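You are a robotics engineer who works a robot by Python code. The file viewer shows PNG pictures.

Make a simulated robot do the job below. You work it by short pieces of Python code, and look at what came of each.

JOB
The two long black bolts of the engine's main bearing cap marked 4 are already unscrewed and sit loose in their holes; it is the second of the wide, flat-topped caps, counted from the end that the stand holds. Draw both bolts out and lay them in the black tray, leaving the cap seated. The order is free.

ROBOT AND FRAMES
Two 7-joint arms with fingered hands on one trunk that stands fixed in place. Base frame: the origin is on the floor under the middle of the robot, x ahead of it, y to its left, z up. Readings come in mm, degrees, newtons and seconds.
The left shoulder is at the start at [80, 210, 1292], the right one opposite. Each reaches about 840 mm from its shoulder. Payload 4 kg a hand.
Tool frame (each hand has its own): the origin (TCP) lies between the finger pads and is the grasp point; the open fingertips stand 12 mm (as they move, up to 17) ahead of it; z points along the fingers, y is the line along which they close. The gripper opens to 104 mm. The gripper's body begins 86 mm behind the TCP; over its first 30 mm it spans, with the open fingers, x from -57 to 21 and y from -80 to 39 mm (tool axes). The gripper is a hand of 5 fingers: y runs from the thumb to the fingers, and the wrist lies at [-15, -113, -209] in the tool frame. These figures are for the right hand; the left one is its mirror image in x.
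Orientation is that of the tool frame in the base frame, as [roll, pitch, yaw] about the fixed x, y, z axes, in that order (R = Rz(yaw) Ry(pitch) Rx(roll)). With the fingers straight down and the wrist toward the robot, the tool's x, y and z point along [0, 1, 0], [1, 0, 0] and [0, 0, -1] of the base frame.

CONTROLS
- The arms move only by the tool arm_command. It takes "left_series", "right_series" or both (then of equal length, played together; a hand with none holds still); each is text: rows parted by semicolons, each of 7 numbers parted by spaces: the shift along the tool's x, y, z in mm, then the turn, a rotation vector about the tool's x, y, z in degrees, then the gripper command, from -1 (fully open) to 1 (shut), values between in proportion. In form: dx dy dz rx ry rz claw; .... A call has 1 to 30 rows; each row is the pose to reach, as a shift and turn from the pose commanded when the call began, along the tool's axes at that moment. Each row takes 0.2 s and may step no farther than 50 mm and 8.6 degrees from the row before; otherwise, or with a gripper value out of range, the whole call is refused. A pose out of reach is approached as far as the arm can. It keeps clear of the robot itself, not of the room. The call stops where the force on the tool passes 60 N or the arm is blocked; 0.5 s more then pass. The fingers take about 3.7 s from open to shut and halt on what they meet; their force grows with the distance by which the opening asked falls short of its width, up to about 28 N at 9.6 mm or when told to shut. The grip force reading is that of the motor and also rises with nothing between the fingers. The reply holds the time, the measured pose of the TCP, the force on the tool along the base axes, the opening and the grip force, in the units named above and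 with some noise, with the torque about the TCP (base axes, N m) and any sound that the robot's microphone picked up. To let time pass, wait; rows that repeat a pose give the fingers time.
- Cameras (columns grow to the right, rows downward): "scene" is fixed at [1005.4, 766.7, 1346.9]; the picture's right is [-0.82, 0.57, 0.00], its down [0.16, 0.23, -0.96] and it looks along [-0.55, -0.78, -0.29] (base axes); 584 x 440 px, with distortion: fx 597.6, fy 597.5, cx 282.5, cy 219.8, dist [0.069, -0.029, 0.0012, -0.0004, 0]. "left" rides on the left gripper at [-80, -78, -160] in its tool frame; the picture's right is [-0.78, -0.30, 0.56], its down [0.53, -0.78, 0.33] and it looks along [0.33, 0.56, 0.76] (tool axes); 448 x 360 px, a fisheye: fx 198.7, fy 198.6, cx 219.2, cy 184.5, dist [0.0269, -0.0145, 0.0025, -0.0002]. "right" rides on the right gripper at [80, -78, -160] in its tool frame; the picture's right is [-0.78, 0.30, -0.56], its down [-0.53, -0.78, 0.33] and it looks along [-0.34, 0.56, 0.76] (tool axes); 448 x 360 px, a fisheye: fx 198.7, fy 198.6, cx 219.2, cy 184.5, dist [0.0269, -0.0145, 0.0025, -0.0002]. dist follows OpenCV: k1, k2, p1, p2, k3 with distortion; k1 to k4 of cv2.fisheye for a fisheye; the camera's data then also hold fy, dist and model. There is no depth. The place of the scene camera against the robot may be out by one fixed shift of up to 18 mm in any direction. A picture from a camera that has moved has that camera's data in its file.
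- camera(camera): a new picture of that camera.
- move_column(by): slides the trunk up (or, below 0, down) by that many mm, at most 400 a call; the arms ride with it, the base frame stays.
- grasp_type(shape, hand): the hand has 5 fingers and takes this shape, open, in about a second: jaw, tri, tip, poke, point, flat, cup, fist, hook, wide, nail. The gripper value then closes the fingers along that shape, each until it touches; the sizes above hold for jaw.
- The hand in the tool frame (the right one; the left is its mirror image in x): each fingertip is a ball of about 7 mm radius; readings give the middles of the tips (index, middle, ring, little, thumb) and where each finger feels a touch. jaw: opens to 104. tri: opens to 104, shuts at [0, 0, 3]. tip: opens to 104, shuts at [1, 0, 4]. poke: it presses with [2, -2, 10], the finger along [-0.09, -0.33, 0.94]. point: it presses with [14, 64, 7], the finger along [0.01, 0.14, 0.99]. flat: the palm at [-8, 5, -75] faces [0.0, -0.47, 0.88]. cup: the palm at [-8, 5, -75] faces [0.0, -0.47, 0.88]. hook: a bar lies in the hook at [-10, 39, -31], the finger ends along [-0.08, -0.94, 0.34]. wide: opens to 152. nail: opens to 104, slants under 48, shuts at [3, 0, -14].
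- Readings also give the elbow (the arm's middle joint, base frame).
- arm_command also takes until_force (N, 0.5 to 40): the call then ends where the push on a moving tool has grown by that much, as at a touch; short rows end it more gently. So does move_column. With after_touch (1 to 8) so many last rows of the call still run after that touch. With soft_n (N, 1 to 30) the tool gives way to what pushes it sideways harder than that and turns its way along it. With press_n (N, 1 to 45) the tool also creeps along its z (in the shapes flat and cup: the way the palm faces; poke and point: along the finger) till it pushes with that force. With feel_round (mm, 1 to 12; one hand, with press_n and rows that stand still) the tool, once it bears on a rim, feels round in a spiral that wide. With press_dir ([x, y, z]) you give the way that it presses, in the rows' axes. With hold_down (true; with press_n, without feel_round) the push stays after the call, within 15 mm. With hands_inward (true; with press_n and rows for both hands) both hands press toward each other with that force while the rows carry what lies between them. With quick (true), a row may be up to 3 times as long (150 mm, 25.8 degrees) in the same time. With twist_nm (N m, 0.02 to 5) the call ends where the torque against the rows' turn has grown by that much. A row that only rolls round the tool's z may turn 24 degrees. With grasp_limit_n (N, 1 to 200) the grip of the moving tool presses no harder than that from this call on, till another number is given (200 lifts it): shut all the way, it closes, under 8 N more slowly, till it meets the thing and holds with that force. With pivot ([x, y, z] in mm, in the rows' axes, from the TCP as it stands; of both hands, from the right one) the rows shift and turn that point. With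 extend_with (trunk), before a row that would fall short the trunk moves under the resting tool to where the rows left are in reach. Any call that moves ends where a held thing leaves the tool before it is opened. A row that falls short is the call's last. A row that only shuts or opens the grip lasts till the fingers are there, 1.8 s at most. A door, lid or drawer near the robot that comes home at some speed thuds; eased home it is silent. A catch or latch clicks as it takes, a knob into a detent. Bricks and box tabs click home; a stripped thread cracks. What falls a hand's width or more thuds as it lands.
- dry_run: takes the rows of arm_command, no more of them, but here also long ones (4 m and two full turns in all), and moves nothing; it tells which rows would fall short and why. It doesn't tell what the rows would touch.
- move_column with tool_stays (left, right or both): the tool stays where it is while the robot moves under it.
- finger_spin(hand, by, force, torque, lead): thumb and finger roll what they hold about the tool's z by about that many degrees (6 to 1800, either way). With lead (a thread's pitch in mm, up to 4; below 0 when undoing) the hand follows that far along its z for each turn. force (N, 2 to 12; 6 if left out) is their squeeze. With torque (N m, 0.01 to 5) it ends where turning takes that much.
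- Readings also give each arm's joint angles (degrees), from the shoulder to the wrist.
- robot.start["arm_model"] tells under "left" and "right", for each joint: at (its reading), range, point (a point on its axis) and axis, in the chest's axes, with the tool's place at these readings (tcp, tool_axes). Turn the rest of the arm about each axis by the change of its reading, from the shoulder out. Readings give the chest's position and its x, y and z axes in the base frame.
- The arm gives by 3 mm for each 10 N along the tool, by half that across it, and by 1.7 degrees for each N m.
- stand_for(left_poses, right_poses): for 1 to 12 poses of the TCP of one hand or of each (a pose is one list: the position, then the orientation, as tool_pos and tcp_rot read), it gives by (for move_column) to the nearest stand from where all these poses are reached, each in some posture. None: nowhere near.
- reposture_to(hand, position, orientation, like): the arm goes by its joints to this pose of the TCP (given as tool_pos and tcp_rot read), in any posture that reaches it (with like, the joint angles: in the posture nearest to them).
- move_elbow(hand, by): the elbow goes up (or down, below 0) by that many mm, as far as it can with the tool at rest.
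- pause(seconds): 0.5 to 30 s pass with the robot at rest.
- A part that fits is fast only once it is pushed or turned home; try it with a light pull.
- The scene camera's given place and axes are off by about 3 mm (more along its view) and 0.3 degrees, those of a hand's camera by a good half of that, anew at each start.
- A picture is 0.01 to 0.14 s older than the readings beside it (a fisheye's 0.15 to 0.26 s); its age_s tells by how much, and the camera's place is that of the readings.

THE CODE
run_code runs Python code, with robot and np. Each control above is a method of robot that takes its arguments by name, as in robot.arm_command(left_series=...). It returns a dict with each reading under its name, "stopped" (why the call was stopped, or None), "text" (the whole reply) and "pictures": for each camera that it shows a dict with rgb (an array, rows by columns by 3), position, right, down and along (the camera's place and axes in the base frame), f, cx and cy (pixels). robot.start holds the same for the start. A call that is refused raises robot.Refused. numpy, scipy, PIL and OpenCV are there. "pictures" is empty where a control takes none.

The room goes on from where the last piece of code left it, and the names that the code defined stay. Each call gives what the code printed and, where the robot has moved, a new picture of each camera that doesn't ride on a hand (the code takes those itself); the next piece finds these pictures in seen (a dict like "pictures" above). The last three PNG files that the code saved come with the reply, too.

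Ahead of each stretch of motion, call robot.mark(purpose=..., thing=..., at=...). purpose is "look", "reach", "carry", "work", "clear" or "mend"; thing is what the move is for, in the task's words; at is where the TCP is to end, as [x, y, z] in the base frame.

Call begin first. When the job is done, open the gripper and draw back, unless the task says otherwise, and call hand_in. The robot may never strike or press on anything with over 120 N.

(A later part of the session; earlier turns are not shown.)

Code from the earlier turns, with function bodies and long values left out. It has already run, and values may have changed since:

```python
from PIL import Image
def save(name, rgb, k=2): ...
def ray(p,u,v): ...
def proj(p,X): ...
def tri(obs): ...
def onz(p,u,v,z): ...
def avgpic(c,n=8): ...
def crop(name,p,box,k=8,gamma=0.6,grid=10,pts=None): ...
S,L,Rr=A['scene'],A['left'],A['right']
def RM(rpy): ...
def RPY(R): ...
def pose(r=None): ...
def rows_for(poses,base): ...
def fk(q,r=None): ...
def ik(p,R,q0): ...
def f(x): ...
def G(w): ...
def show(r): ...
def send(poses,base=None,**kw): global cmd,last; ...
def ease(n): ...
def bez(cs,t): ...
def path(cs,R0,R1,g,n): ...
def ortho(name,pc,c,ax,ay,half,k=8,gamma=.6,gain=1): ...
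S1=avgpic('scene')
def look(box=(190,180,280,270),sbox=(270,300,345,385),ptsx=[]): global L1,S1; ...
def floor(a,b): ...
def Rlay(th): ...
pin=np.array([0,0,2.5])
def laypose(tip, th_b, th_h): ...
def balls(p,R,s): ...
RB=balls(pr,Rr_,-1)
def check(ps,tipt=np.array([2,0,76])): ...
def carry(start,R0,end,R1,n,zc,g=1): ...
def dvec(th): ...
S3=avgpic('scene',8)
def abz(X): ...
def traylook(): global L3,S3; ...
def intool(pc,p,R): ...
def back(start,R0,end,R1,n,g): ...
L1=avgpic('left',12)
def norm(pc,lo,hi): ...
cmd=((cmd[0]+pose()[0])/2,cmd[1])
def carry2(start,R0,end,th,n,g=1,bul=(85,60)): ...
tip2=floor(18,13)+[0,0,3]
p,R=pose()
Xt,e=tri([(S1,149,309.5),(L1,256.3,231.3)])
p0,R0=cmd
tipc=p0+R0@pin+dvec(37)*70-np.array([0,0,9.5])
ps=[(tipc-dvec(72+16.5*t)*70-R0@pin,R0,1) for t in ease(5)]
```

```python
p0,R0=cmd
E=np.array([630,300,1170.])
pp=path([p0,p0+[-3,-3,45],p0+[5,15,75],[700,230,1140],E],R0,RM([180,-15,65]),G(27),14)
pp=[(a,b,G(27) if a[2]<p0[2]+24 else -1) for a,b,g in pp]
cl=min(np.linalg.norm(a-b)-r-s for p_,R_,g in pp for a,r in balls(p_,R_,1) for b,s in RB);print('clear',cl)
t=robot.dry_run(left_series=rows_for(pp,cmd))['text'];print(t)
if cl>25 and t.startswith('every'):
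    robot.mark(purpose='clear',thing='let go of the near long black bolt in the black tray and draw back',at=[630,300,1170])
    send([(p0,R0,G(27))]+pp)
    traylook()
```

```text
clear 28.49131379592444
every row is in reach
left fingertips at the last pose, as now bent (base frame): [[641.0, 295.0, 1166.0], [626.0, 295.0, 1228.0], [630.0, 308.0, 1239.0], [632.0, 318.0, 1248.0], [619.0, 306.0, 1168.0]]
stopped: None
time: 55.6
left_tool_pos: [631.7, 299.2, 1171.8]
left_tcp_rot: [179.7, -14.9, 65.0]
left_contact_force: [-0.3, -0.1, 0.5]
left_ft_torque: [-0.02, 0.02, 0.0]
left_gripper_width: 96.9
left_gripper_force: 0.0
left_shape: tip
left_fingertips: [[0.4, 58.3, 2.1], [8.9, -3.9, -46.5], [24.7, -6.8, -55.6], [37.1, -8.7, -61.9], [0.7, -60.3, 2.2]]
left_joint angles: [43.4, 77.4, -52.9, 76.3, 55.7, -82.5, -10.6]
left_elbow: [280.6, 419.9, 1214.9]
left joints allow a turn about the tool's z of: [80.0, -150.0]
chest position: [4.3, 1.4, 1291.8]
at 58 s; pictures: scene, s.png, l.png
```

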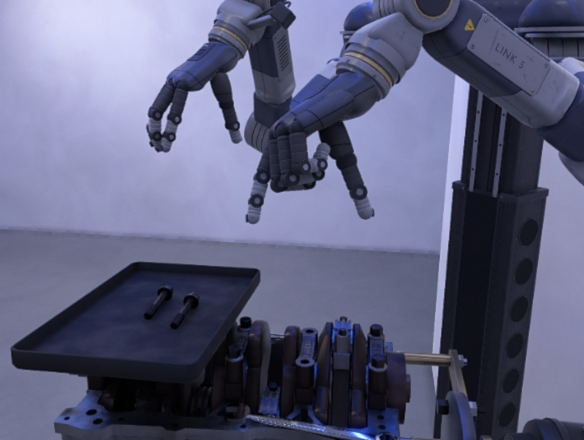

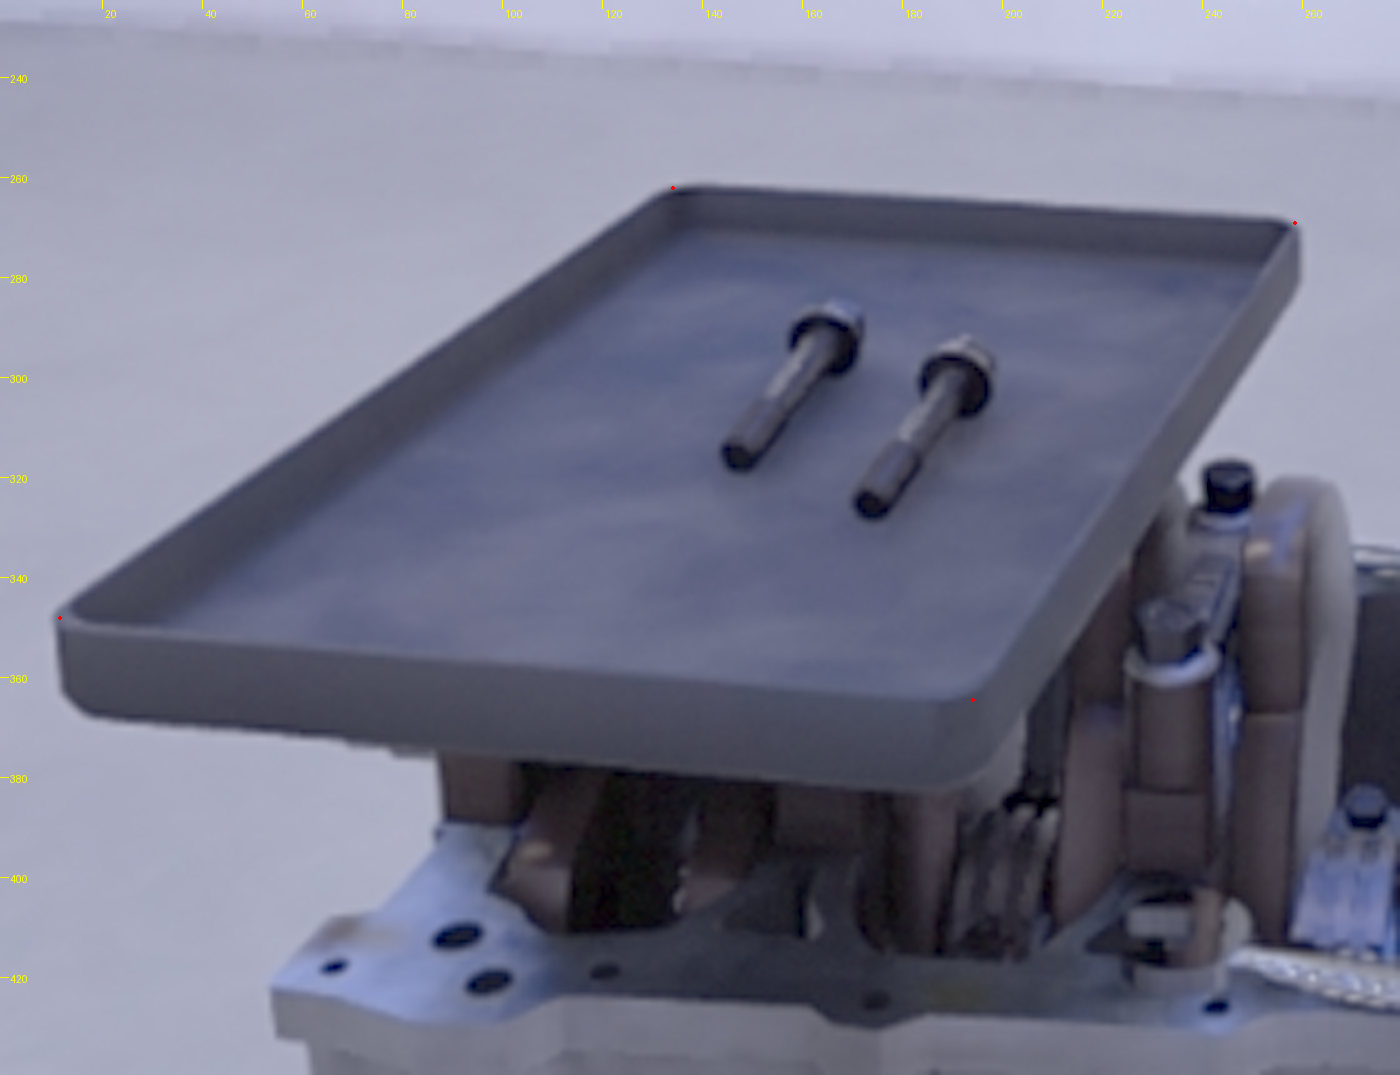

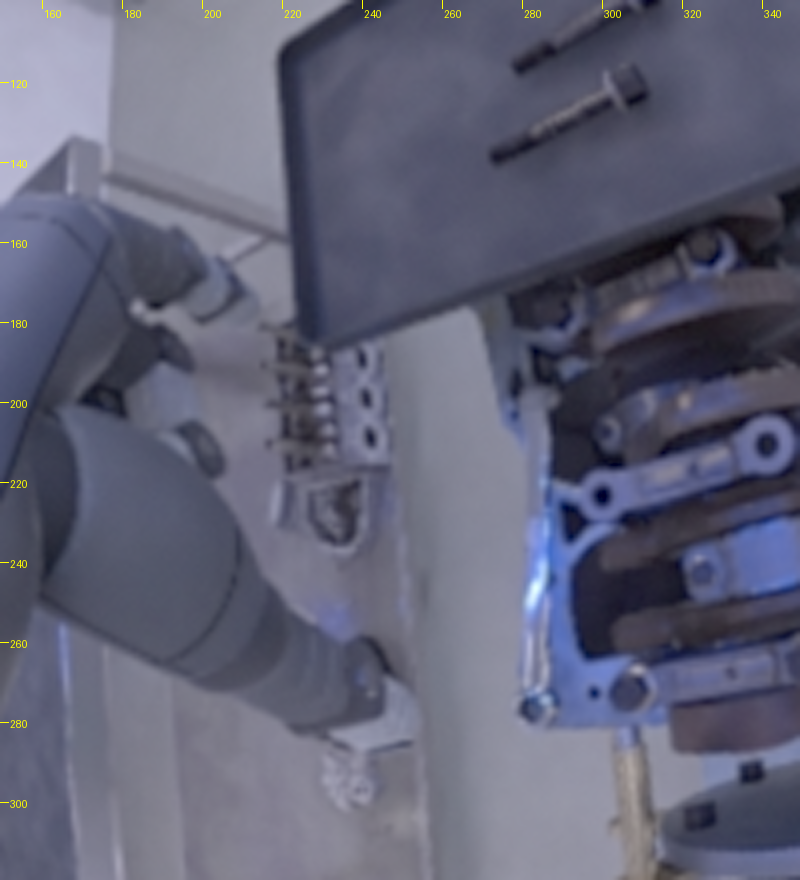

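```python
S5=avgpic('scene',8)
crop('a.png',S,(215,305,420,440),5);crop('b.png',S5,(215,305,420,440),5)
a,b=Image.open('a.png'),Image.open('b.png');W=Image.new('RGB',(a.width,a.height*2));W.paste(a,(0,0));W.paste(b,(0,a.height))
import os;os.remove('a.png');os.remove('b.png');W.save('cmp.png')
```

```text
at 61 s; pictures: cmp.png
```

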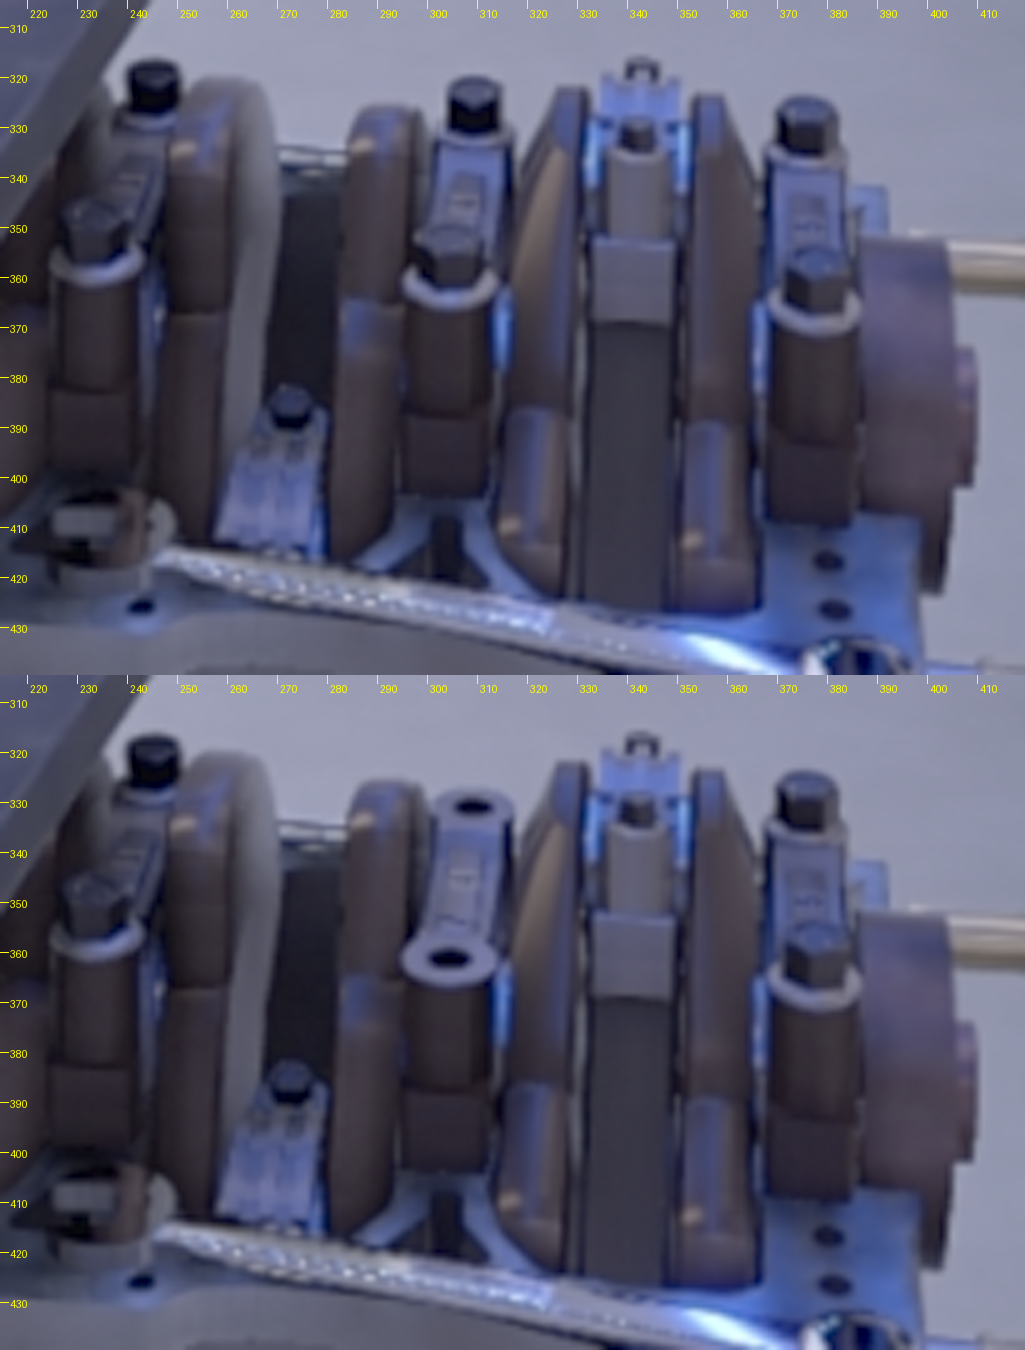

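```python
S6=avgpic('scene',6)
crop('a.png',S3,(120,255,270,340),7,gamma=.5);crop('b.png',S6,(120,255,270,340),7,gamma=.5)
a,b=Image.open('a.png'),Image.open('b.png');W=Image.new('RGB',(a.width,a.height*2));W.paste(a,(0,0));W.paste(b,(0,a.height))
os.remove('a.png');os.remove('b.png');W.save('cmp.png')
```

```text
at 65 s; pictures: cmp.png
```

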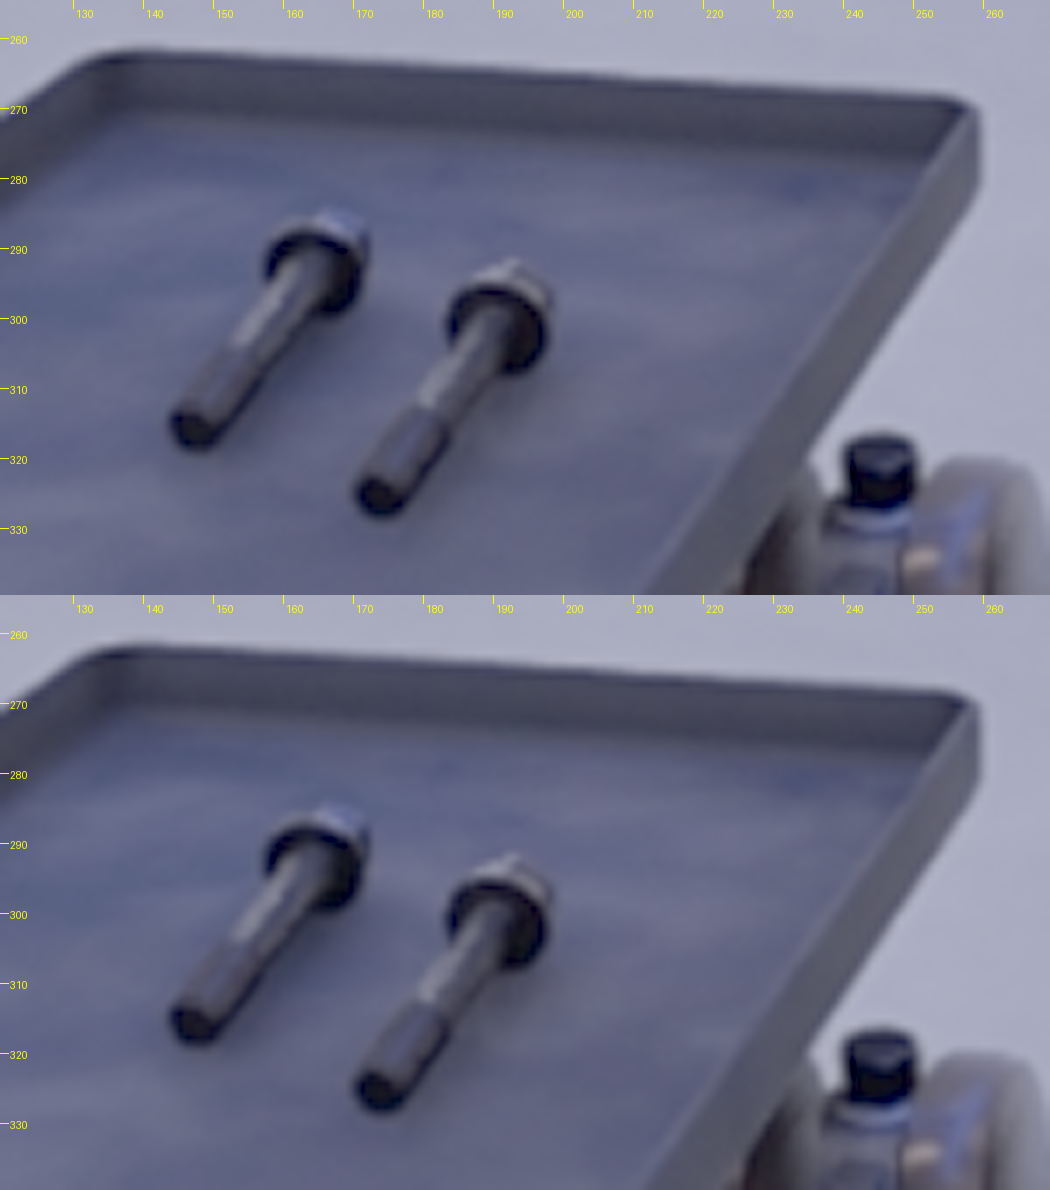

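Request:
hand_in()

```text
Handed in.
```

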